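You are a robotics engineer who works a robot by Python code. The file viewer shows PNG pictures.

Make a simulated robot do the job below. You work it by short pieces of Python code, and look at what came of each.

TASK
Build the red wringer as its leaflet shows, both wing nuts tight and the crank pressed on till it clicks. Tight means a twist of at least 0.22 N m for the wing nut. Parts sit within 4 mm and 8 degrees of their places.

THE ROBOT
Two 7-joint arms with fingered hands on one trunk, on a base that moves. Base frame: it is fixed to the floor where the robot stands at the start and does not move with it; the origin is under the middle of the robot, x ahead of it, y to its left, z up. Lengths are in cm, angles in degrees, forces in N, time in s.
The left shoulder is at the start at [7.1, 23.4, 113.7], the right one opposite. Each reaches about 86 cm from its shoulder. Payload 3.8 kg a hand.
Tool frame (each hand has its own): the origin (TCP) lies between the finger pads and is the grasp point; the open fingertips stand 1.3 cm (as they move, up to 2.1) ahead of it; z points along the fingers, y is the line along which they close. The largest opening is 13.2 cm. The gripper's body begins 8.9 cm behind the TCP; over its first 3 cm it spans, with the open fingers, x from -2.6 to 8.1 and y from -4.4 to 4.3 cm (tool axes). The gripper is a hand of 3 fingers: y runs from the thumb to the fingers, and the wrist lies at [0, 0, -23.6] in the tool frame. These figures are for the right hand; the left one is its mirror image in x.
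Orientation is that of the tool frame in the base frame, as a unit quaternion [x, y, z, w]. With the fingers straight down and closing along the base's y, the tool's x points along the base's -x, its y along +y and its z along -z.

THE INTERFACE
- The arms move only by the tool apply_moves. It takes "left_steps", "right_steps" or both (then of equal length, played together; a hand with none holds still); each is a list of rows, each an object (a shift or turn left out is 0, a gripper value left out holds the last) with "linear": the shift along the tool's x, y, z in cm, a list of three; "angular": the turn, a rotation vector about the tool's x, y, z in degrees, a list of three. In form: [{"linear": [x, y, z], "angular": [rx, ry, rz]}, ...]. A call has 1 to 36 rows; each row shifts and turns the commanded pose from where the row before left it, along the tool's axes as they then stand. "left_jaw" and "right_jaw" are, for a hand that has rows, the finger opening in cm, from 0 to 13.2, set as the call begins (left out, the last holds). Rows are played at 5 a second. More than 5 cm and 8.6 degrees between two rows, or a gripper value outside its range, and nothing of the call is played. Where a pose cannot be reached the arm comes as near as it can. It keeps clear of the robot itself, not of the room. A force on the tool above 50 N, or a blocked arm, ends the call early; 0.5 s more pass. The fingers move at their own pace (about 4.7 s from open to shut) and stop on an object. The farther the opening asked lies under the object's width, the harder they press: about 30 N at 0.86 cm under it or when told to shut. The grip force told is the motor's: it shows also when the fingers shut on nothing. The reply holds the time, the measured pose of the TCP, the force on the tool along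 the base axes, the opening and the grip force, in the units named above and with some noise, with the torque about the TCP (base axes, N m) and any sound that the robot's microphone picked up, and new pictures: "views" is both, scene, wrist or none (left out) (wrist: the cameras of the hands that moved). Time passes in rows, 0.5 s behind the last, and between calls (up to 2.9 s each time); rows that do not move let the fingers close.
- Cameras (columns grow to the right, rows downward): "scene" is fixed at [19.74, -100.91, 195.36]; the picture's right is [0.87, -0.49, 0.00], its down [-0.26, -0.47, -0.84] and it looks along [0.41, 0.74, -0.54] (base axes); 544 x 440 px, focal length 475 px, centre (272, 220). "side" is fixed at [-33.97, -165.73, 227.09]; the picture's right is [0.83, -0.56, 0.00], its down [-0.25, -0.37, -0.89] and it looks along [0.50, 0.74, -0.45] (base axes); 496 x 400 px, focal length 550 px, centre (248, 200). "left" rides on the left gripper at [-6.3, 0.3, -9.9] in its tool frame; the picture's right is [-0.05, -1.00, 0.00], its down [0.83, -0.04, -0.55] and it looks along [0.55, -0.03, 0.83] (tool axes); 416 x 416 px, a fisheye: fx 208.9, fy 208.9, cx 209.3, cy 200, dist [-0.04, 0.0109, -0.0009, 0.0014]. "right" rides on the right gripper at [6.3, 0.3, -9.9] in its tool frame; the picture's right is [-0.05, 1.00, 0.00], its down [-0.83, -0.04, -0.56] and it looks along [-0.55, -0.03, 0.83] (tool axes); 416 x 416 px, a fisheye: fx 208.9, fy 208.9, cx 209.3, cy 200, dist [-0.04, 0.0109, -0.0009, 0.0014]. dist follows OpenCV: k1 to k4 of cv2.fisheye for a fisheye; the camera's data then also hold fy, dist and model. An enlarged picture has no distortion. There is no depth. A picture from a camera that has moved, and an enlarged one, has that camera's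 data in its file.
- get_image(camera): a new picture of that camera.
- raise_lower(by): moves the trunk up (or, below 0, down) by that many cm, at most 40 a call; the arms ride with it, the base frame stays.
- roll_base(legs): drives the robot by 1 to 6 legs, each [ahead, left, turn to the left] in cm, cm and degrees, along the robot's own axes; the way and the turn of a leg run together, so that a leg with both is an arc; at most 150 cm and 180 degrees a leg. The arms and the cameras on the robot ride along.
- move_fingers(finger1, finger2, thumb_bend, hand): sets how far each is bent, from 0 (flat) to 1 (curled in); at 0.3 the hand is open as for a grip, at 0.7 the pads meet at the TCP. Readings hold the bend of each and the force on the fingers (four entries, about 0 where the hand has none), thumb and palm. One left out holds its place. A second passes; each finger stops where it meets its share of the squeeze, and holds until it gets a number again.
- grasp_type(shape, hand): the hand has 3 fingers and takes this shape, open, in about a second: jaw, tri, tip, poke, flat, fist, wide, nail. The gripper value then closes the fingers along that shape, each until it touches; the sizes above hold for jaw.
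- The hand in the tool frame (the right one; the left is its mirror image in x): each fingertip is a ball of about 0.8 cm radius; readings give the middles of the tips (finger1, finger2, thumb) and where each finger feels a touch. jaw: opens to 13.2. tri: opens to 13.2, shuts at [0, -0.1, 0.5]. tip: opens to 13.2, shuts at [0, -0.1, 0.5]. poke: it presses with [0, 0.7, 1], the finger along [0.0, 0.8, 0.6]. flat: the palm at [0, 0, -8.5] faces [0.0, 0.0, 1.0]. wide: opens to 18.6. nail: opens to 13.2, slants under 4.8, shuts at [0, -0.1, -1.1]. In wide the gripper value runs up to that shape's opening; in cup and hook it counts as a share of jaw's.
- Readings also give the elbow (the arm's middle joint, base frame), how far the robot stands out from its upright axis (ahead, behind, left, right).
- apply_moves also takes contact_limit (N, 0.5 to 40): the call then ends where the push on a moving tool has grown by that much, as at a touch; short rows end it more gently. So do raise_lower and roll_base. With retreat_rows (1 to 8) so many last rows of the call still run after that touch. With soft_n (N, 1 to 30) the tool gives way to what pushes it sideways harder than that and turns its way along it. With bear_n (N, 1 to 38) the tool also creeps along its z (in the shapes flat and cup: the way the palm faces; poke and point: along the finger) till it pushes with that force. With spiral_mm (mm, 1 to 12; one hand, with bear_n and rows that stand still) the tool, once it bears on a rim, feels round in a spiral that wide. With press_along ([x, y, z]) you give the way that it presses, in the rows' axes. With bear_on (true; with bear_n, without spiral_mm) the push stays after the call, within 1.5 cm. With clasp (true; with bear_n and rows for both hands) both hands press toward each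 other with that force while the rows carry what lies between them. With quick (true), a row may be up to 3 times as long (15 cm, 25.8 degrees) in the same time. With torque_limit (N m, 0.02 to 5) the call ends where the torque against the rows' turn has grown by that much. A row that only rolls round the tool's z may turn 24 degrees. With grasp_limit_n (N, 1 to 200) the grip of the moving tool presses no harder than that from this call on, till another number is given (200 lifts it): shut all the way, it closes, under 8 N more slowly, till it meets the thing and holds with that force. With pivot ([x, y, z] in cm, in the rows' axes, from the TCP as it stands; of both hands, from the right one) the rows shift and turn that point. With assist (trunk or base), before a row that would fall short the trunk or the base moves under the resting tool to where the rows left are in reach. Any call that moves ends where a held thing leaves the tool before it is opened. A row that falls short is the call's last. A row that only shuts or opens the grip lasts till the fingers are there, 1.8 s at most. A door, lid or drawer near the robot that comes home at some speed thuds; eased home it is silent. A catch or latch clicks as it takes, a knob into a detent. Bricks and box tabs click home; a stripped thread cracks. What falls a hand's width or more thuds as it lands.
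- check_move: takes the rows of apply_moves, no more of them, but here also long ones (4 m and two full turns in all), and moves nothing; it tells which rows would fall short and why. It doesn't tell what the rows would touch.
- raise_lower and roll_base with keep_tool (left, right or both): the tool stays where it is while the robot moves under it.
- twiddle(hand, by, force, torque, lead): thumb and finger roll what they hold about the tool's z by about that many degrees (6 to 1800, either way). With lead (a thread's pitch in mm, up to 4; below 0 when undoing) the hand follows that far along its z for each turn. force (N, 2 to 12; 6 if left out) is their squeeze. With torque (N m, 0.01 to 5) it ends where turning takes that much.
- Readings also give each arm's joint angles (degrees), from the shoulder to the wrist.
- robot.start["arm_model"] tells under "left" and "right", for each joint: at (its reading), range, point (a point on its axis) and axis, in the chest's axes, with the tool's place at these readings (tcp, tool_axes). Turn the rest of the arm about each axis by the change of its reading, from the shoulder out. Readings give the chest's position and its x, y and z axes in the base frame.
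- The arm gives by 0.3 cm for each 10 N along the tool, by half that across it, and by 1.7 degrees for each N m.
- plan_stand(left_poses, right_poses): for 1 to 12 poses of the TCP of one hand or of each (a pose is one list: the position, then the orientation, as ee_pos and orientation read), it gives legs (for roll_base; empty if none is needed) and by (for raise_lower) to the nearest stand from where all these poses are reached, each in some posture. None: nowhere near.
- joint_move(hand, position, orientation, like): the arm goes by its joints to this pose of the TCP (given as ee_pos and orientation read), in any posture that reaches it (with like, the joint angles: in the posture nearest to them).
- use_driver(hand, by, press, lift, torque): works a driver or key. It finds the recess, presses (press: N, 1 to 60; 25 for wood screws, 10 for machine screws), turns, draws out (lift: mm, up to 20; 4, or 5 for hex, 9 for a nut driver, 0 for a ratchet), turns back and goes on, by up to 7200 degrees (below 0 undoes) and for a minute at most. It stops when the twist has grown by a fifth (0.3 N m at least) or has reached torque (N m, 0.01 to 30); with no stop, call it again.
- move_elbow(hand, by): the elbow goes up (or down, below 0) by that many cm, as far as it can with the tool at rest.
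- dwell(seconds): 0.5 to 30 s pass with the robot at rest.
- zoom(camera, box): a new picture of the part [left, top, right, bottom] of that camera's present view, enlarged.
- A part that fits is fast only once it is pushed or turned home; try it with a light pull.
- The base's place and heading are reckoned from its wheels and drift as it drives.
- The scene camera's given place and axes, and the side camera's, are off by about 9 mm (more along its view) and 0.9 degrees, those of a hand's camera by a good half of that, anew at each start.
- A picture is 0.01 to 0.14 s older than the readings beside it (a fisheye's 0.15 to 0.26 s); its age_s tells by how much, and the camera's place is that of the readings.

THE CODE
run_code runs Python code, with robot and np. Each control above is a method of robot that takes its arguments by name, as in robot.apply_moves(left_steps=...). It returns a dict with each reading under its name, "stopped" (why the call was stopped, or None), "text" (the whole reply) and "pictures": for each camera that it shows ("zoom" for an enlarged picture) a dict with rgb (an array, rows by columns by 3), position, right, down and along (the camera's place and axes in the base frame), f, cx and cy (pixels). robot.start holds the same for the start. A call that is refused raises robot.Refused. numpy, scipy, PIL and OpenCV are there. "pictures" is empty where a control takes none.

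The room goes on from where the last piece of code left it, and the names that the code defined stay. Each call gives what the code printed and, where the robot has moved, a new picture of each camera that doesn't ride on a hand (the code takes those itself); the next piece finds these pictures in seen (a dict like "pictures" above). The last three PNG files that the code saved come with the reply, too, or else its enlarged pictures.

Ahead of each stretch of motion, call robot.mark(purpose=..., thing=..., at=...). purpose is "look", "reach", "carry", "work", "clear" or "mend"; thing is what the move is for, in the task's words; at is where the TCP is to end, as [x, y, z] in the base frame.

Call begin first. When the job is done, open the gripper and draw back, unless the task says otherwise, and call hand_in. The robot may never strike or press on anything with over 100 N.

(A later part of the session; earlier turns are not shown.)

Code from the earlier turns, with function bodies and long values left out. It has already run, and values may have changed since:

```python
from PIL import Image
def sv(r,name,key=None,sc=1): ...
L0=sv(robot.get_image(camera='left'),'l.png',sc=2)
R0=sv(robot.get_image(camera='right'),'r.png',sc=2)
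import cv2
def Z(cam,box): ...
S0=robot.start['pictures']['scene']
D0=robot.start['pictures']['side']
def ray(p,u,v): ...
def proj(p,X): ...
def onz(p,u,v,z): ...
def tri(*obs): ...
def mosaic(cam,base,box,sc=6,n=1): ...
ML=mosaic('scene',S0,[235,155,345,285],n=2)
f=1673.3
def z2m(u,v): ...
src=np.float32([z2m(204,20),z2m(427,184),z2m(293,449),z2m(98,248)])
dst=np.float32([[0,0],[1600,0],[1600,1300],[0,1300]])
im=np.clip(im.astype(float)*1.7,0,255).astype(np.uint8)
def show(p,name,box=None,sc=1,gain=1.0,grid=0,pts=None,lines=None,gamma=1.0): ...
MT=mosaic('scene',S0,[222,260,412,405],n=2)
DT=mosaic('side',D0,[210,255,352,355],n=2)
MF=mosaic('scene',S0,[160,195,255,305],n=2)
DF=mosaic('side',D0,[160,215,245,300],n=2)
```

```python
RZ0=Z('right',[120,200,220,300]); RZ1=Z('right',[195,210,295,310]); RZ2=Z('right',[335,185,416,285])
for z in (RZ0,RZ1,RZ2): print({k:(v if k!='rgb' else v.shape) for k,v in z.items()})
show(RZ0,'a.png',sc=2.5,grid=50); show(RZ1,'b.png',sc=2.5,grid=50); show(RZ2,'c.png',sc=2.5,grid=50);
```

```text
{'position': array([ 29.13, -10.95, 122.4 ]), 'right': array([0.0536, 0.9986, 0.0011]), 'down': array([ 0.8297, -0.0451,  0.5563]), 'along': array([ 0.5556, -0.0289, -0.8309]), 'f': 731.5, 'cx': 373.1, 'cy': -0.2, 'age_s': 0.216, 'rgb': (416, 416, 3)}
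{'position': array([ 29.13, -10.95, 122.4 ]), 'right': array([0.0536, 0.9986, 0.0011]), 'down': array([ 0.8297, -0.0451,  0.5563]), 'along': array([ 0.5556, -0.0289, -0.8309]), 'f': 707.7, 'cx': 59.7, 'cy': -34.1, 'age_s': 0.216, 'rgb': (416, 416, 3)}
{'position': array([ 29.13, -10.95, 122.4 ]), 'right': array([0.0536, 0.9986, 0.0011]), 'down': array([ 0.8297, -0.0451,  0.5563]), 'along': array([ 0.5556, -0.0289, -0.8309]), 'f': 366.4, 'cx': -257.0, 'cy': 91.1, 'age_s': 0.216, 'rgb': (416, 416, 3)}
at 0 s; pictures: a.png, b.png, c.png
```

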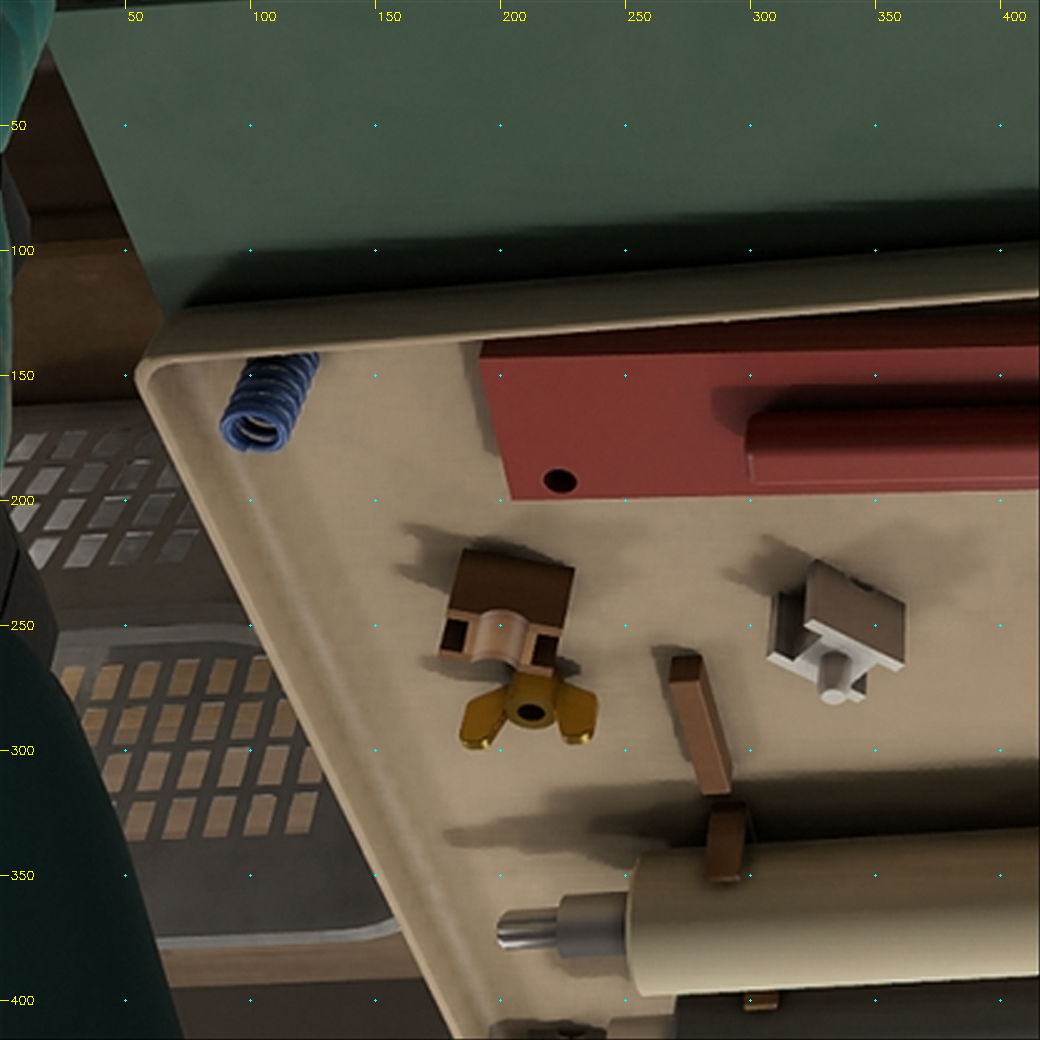

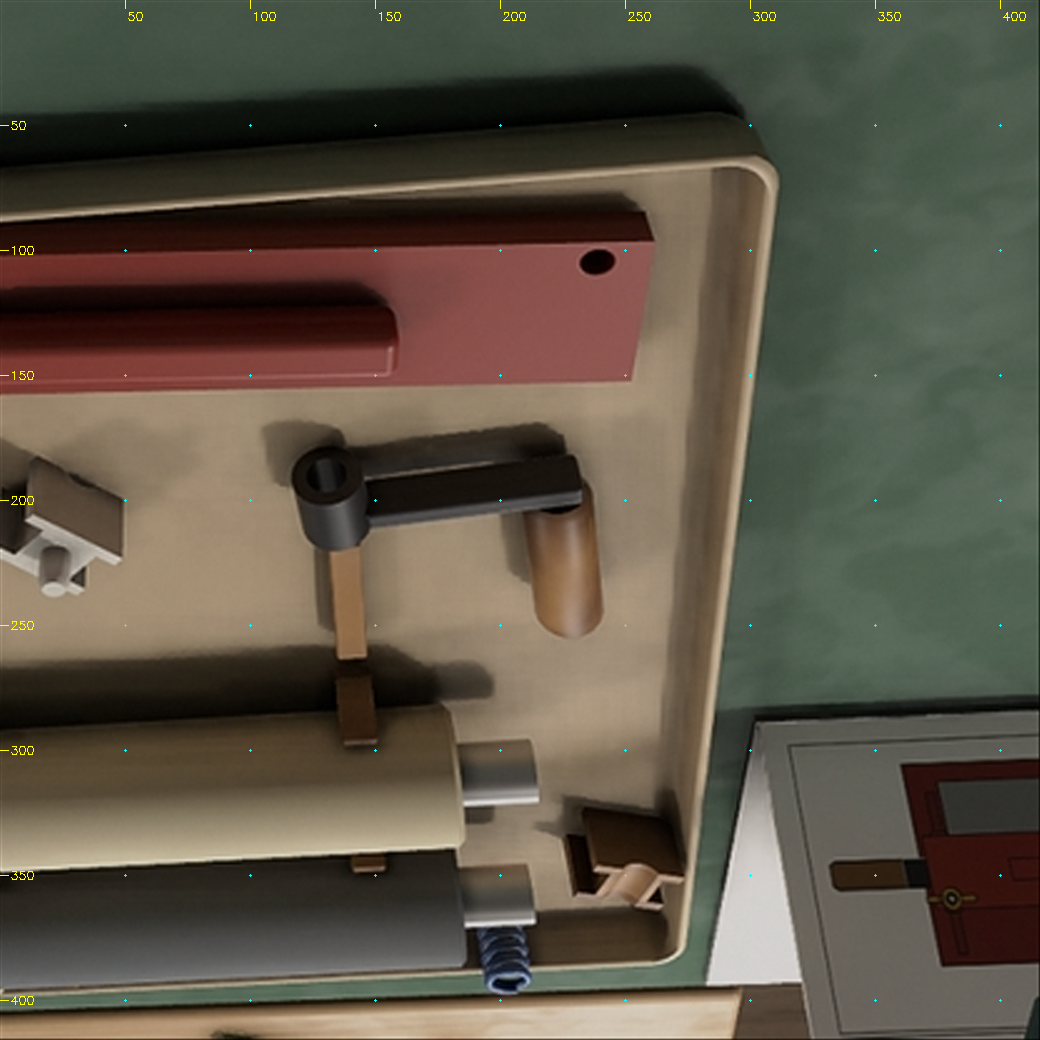

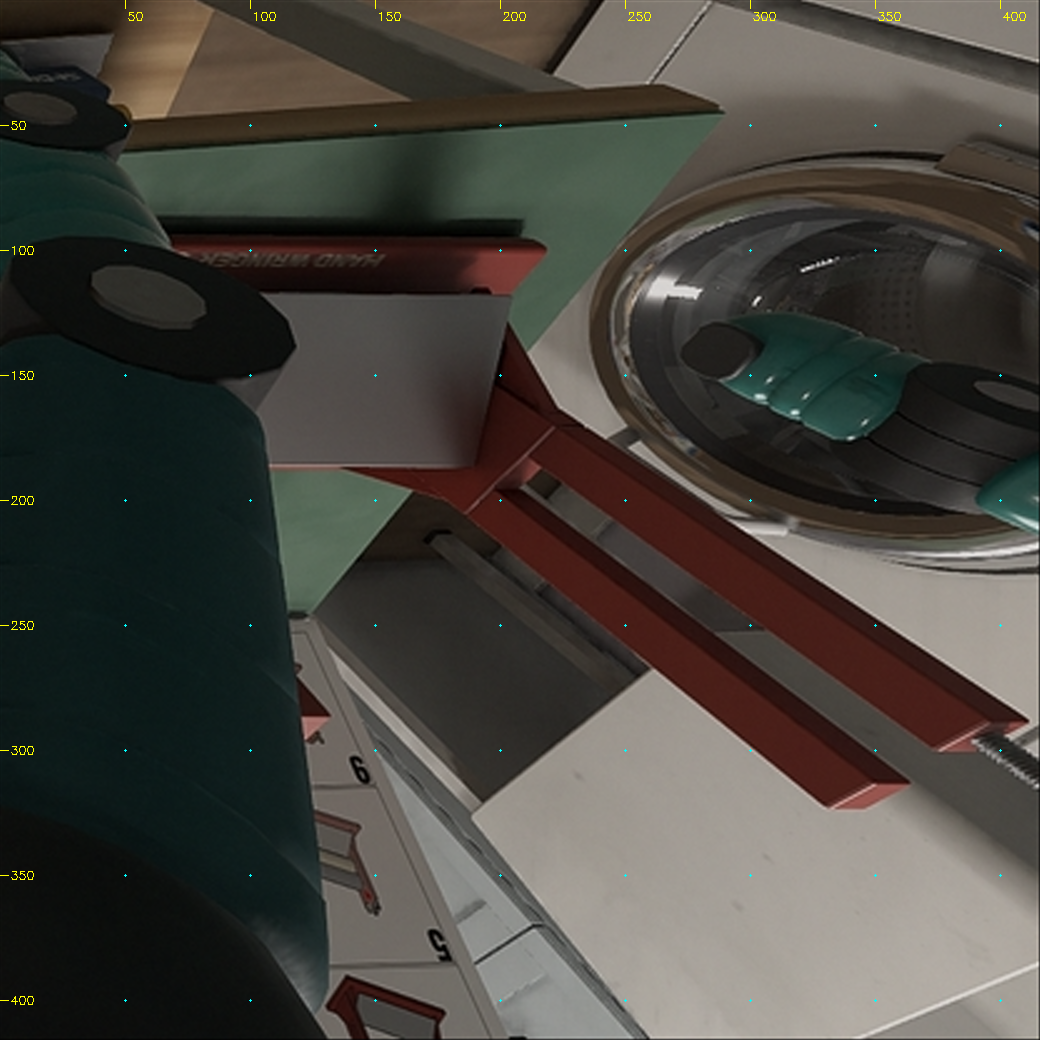

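```python
from scipy.spatial.transform import Rotation as Rot
from scipy.optimize import least_squares
for p,c in ((MT,'scene'),(MF,'scene'),(ML,'scene'),(S0,'scene'),(DT,'side'),(DF,'side'),(D0,'side'),(RZ0,'right'),(RZ1,'right'),(RZ2,'right'),(R0,'right'),(L0,'left')): p['cam']=c
OBS=[]
def ob(p,sc,d,off=(0,0)):
    for k,(u,v) in d.items(): OBS.append((k,p,u/sc+off[0],v/sc+off[1]))
ob(MT,1.5,dict(h1=(196,517),h2=(619.5,926.5),b1=(160,498),b2=(299,446),b3=(662,953),b4=(509,1021),sp1=(622,1104),sp2=(1042,160),n1=(938,855),n2=(1365,475),w1=(689,650),w2=(1537,602),
  k1a=(766,856),k1b=(838,846),k1c=(864,928),k1d=(791,938),k2a=(828,135),k2b=(887,126),k2d=(849,190),hub=(513,563)))
ob(DT,2,dict(h1=(206,470),h2=(662.5,781),b1=(167,457),b2=(302,407),b3=(706,800),b4=(566,857),sp1=(682,902),sp2=(1030,125),n1=(963,713),n2=(1361,389),w1=(712,545),w2=(1527,472),
  k1a=(799,713),k1b=(868,702),k1c=(898,763),k1d=(829,774),k2a=(809,115),k2b=(869,104),k2d=(837,161),hub=(526,495)))
ob(RZ0,2.5,dict(h2=(560,481),b3=(512,499),b4=(480,358),sp1=(255,428),n1=(531,712),w1=(833,695),k1a=(562,627),k1b=(553,674),k1c=(439,657),k1d=(446,610)))
ob(RZ1,2.5,dict(h1=(597,262),b1=(654,241),b2=(632,380),sp2=(509,982),w1=(53,589),hub=(326,477)))
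ob(MF,2.2,dict(st1=(331,109),st2=(765,502),pL1a=(313,196),pL1b=(382,179),pL1c=(299,172),pL2a=(456,158),pL2b=(524,142),pL2c=(443,137),sL1=(366,588),sL2=(565,535),pl1=(250,755),pl2=(498,589)))
ob(RZ2,2.5,dict(pL1a=(986,722),pL1b=(938,751),pL1c=(1029,720),pL2a=(874,785),pL2b=(831,809),pL2c=(910,783),sL1=(555,427),sL2=(470,512),pl1=(511,294),pl2=(475,466)))
ob(DF,2,dict(st2=(546,204)))
names=sorted({o[0] for o in OBS})
for n in names:
    oo=[o[1:] for o in OBS if o[0]==n]
    if len(oo)>1:
        X,r=tri(*oo); print(n,X.round(2),r)
```

```text
b1 [65.65  1.98 85.53] [1.85, 1.67, 0.41]
b2 [71.24  1.81 85.65] [1.84, 1.73, 0.38]
b3 [ 70.08 -24.95  86.27] [1.9, 1.69, 0.41]
b4 [ 64.53 -24.81  86.23] [1.87, 1.6, 0.42]
h1 [66.29  0.38 85.65] [1.84, 1.65, 0.4]
h2 [ 69.41 -23.41  86.31] [1.92, 1.67, 0.42]
hub [74.81 -7.47 86.02] [1.86, 1.75, 0.37]
k1a [ 74.54 -24.05  87.35] [1.94, 1.71, 0.4]
k1b [ 76.88 -24.75  87.24] [1.92, 1.71, 0.39]
k1c [ 75.68 -28.    87.37] [1.89, 1.7, 0.39]
k1d [ 73.37 -27.29  87.48] [1.9, 1.7, 0.4]
k2a [114.89  30.21  64.84] [0.82, 0.82]
k2b [118.3   30.21  64.11] [0.77, 0.77]
k2d [112.65  25.16  66.02] [0.81, 0.81]
n1 [ 79.91 -26.11  86.4 ] [1.98, 1.76, 0.4]
n2 [121.05  -0.92  65.97] [0.03, 0.03]
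pL1a [ 64.23  44.27 105.55] [0.13, 0.13]
pL1b [ 66.22  44.3  105.53] [0.08, 0.08]
pL1c [ 64.4   45.94 105.43] [0.09, 0.09]
pL2a [ 68.33  43.8  105.75] [0.21, 0.21]
pL2b [ 70.34  43.88 105.68] [0.16, 0.16]
pL2c [ 68.5   45.33 105.62] [0.17, 0.17]
pl1 [61.32 47.17 85.36] [0.35, 0.35]
pl2 [68.67 44.99 90.19] [0.3, 0.3]
sL1 [64.96 45.71 91.05] [0.32, 0.32]
sL2 [70.9  45.01 91.33] [0.33, 0.33]
sp1 [ 65.05 -30.55  88.13] [1.94, 1.6, 0.48]
sp2 [102.59  -0.62  88.04] [1.99, 2.06, 0.32]
st2 [ 71.5  28.9 100.6] [1.48, 1.48]
w1 [ 76.51 -16.24  88.61] [1.94, 1.74, 0.19, 0.19]
w2 [118.57 -13.54  70.6 ] [0.14, 0.14]
at 0 s; pictures: none, as the robot has not moved
```

```python
ST=robot.start
def pose(r,h): return np.array(r[h+'_ee_pos'],float),Rot.from_quat(r[h+'_orientation'])
def tips(r,h):
    p,R=pose(r,h); return p+R.apply(np.array(r[h+'_fingertips'],float))
TP=np.vstack([tips(ST,'left'),tips(ST,'right')]); print(TP.round(2))
print(ST['left_ee_pos'],ST['left_orientation'],ST['left_fingertips'])
MH=mosaic('scene',S0,[100,190,190,320],n=2); DH=mosaic('side',D0,[125,200,208,300],n=2)
MH['cam']='scene'; DH['cam']='side'
show(MH,'a.png',sc=2,grid=50,pts=TP,gain=1.3); show(DH,'b.png',sc=2,grid=50,pts=TP,gain=1.3); show(R0,'c.png',sc=3,grid=50,pts=TP,gain=1.5);
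```

```text
[[ 43.48  30.03 109.58]
 [ 41.09  30.09 109.58]
 [ 42.32  15.21 109.71]
 [ 34.38  -4.04 112.05]
 [ 36.8   -4.   112.06]
 [ 35.49 -18.86 112.09]]
[42.26, 22.68, 110.09] [-0.001, 1.0, 0.0, 0.0] [[-1.23, 7.35, 0.51], [1.16, 7.41, 0.51], [-0.05, -7.47, 0.38]]
at 0 s; pictures: a.png, b.png, c.png
```

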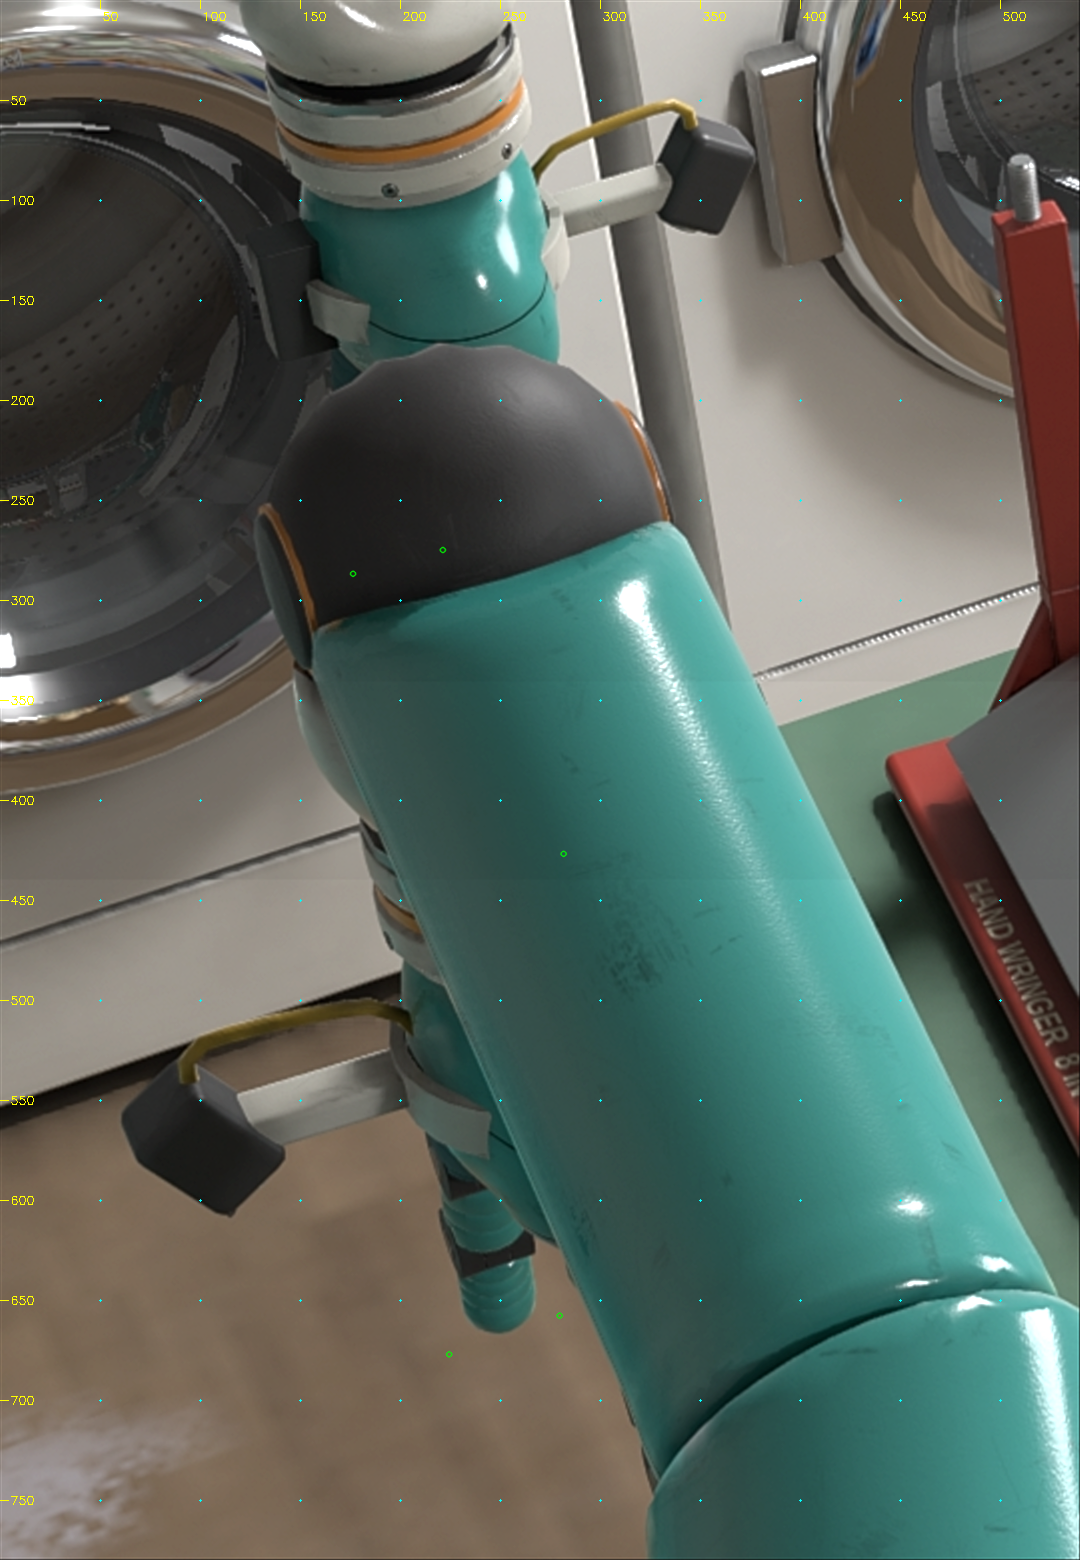

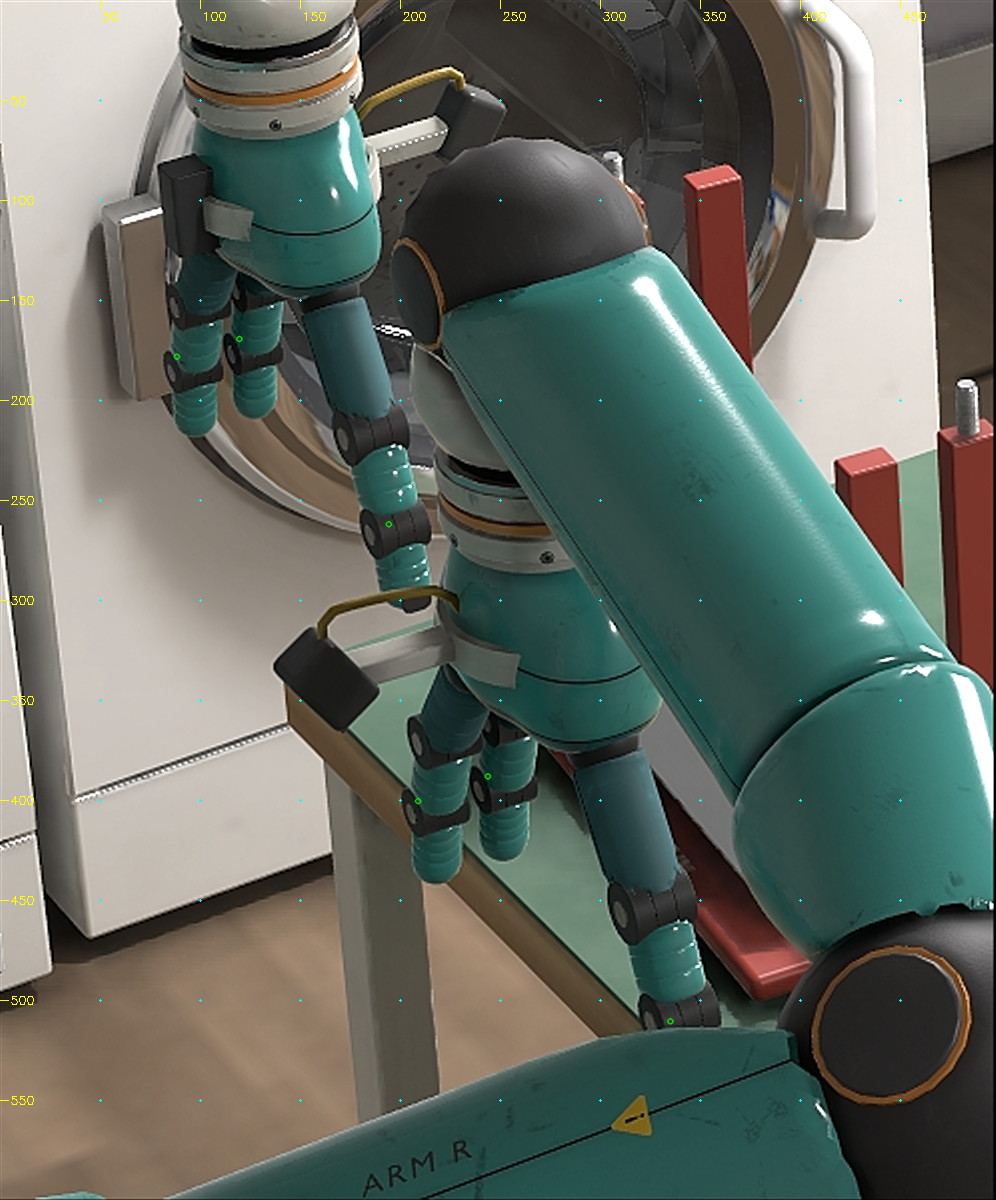

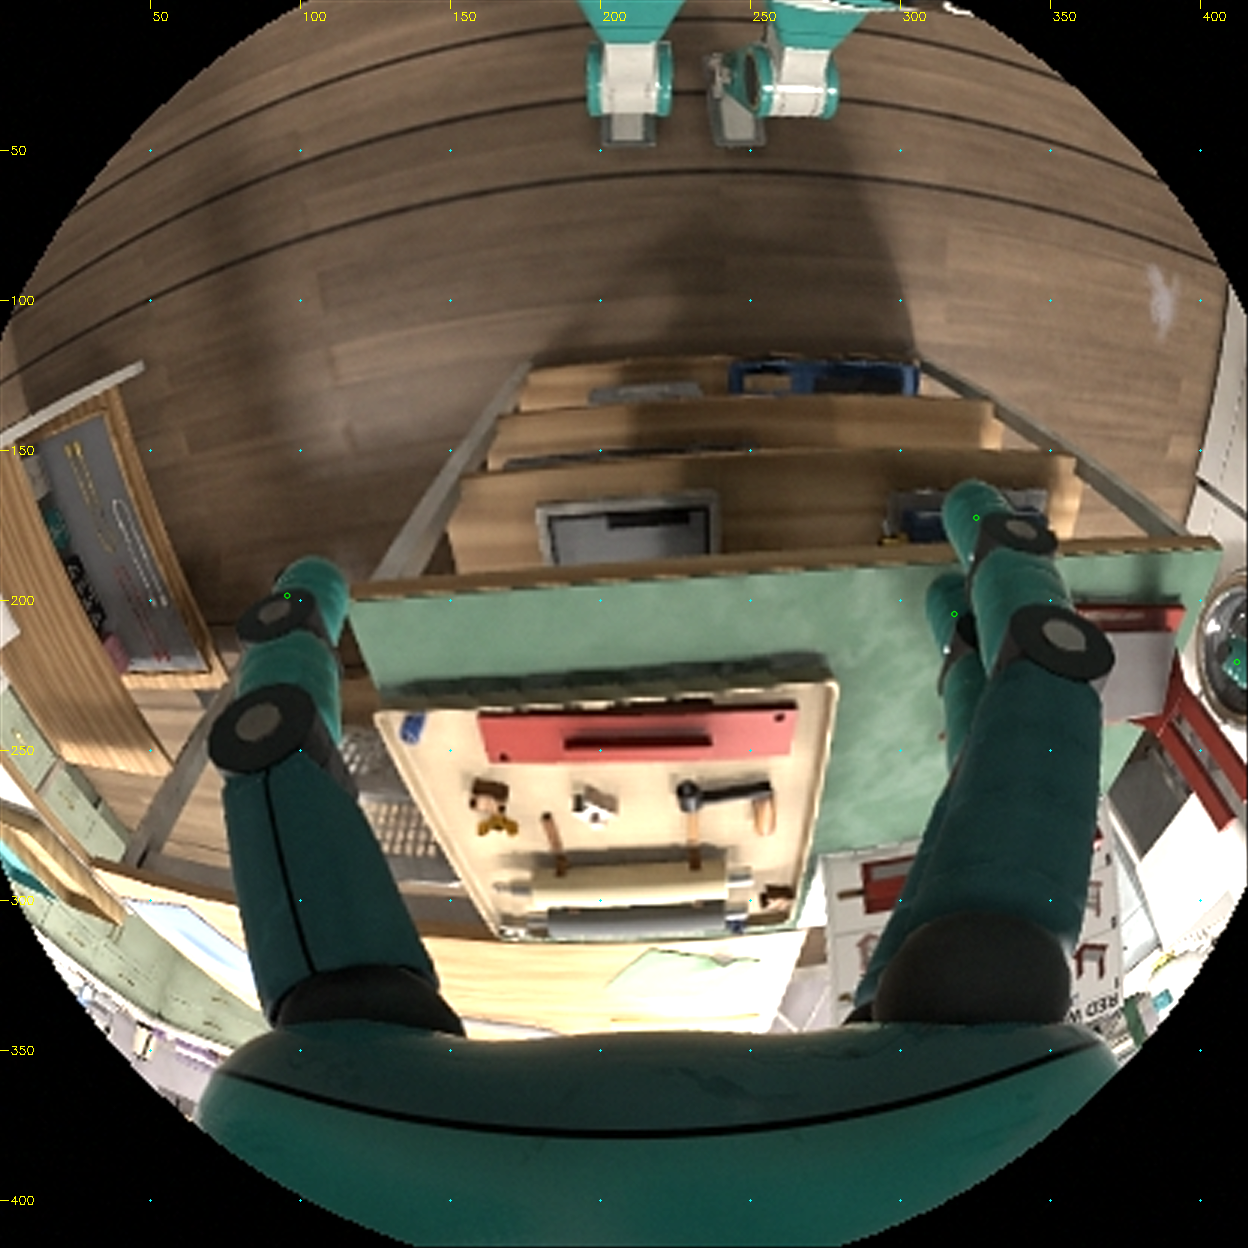

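```python
for i in range(3):
    r=robot.get_image(camera='right'); print([k for k in r.keys()][:8], r.get('right_ee_pos'), r['pictures']['right']['position'], r['pictures']['right']['along'])
print(r['text'])
Q=[0,1,0,0]
def ps(**k):
    try:
        r=robot.plan_stand(**k); print(r['text'])
    except Exception as e: print('ERR',e)
ps(right_poses=[[102,-22,86]+Q])
ps(right_poses=[[102,-22,86]+Q,[101,-32,86]+Q,[102,-1,87]+Q,[65,-30,87]+Q])
ps(right_poses=[[102,-22,86]+Q,[101,-32,86]+Q,[102,-1,87]+Q,[65,-30,87]+Q,[66,19,110]+Q])
ps(right_poses=[[102,-22,86]+Q,[101,-32,86]+Q,[102,-1,87]+Q,[65,-30,87]+Q,[66,19,110]+Q,[66,42,110]+Q])
ps(right_poses=[[80,-26,86]+Q,[65,-30,87]+Q,[66,19,110]+Q,[66,42,110]+Q])
TZ=[Z('right',b) for b in ([80,170,130,220],[295,150,365,220])]
show(TZ[0],'a.png',sc=2,grid=50,pts=TP[3:],gain=1.5); show(TZ[1],'b.png',sc=2,grid=50,pts=TP[3:],gain=1.5);
LZ0=Z('left',[60,0,280,110]); show(LZ0,'c.png',sc=3,grid=50)
```

```text
['stopped', 'text', 'taken', 'pictures'] None [ 29.13 -10.95 122.4 ] [ 0.5556 -0.0289 -0.8309]
['stopped', 'text', 'taken', 'pictures'] None [ 29.13 -10.95 122.4 ] [ 0.5556 -0.0289 -0.8309]
['stopped', 'text', 'taken', 'pictures'] None [ 29.13 -10.95 122.4 ] [ 0.5556 -0.0289 -0.8309]
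taken
legs: [[22.5, -15.0, 0.0], [0.0, 0.0, 60.0]]
by: -10.0
legs: [[22.5, -7.5, 0.0], [0.0, 0.0, 60.0]]
by: -10.0
legs: [[22.5, -7.5, 0.0], [0.0, 0.0, 60.0]]
by: -10.0
legs: None
by: None
legs: [[22.5, 22.5, 0.0], [0.0, 0.0, 30.0]]
by: 0.0
at 0 s; pictures: scene, side, a.png, b.png, c.png
```

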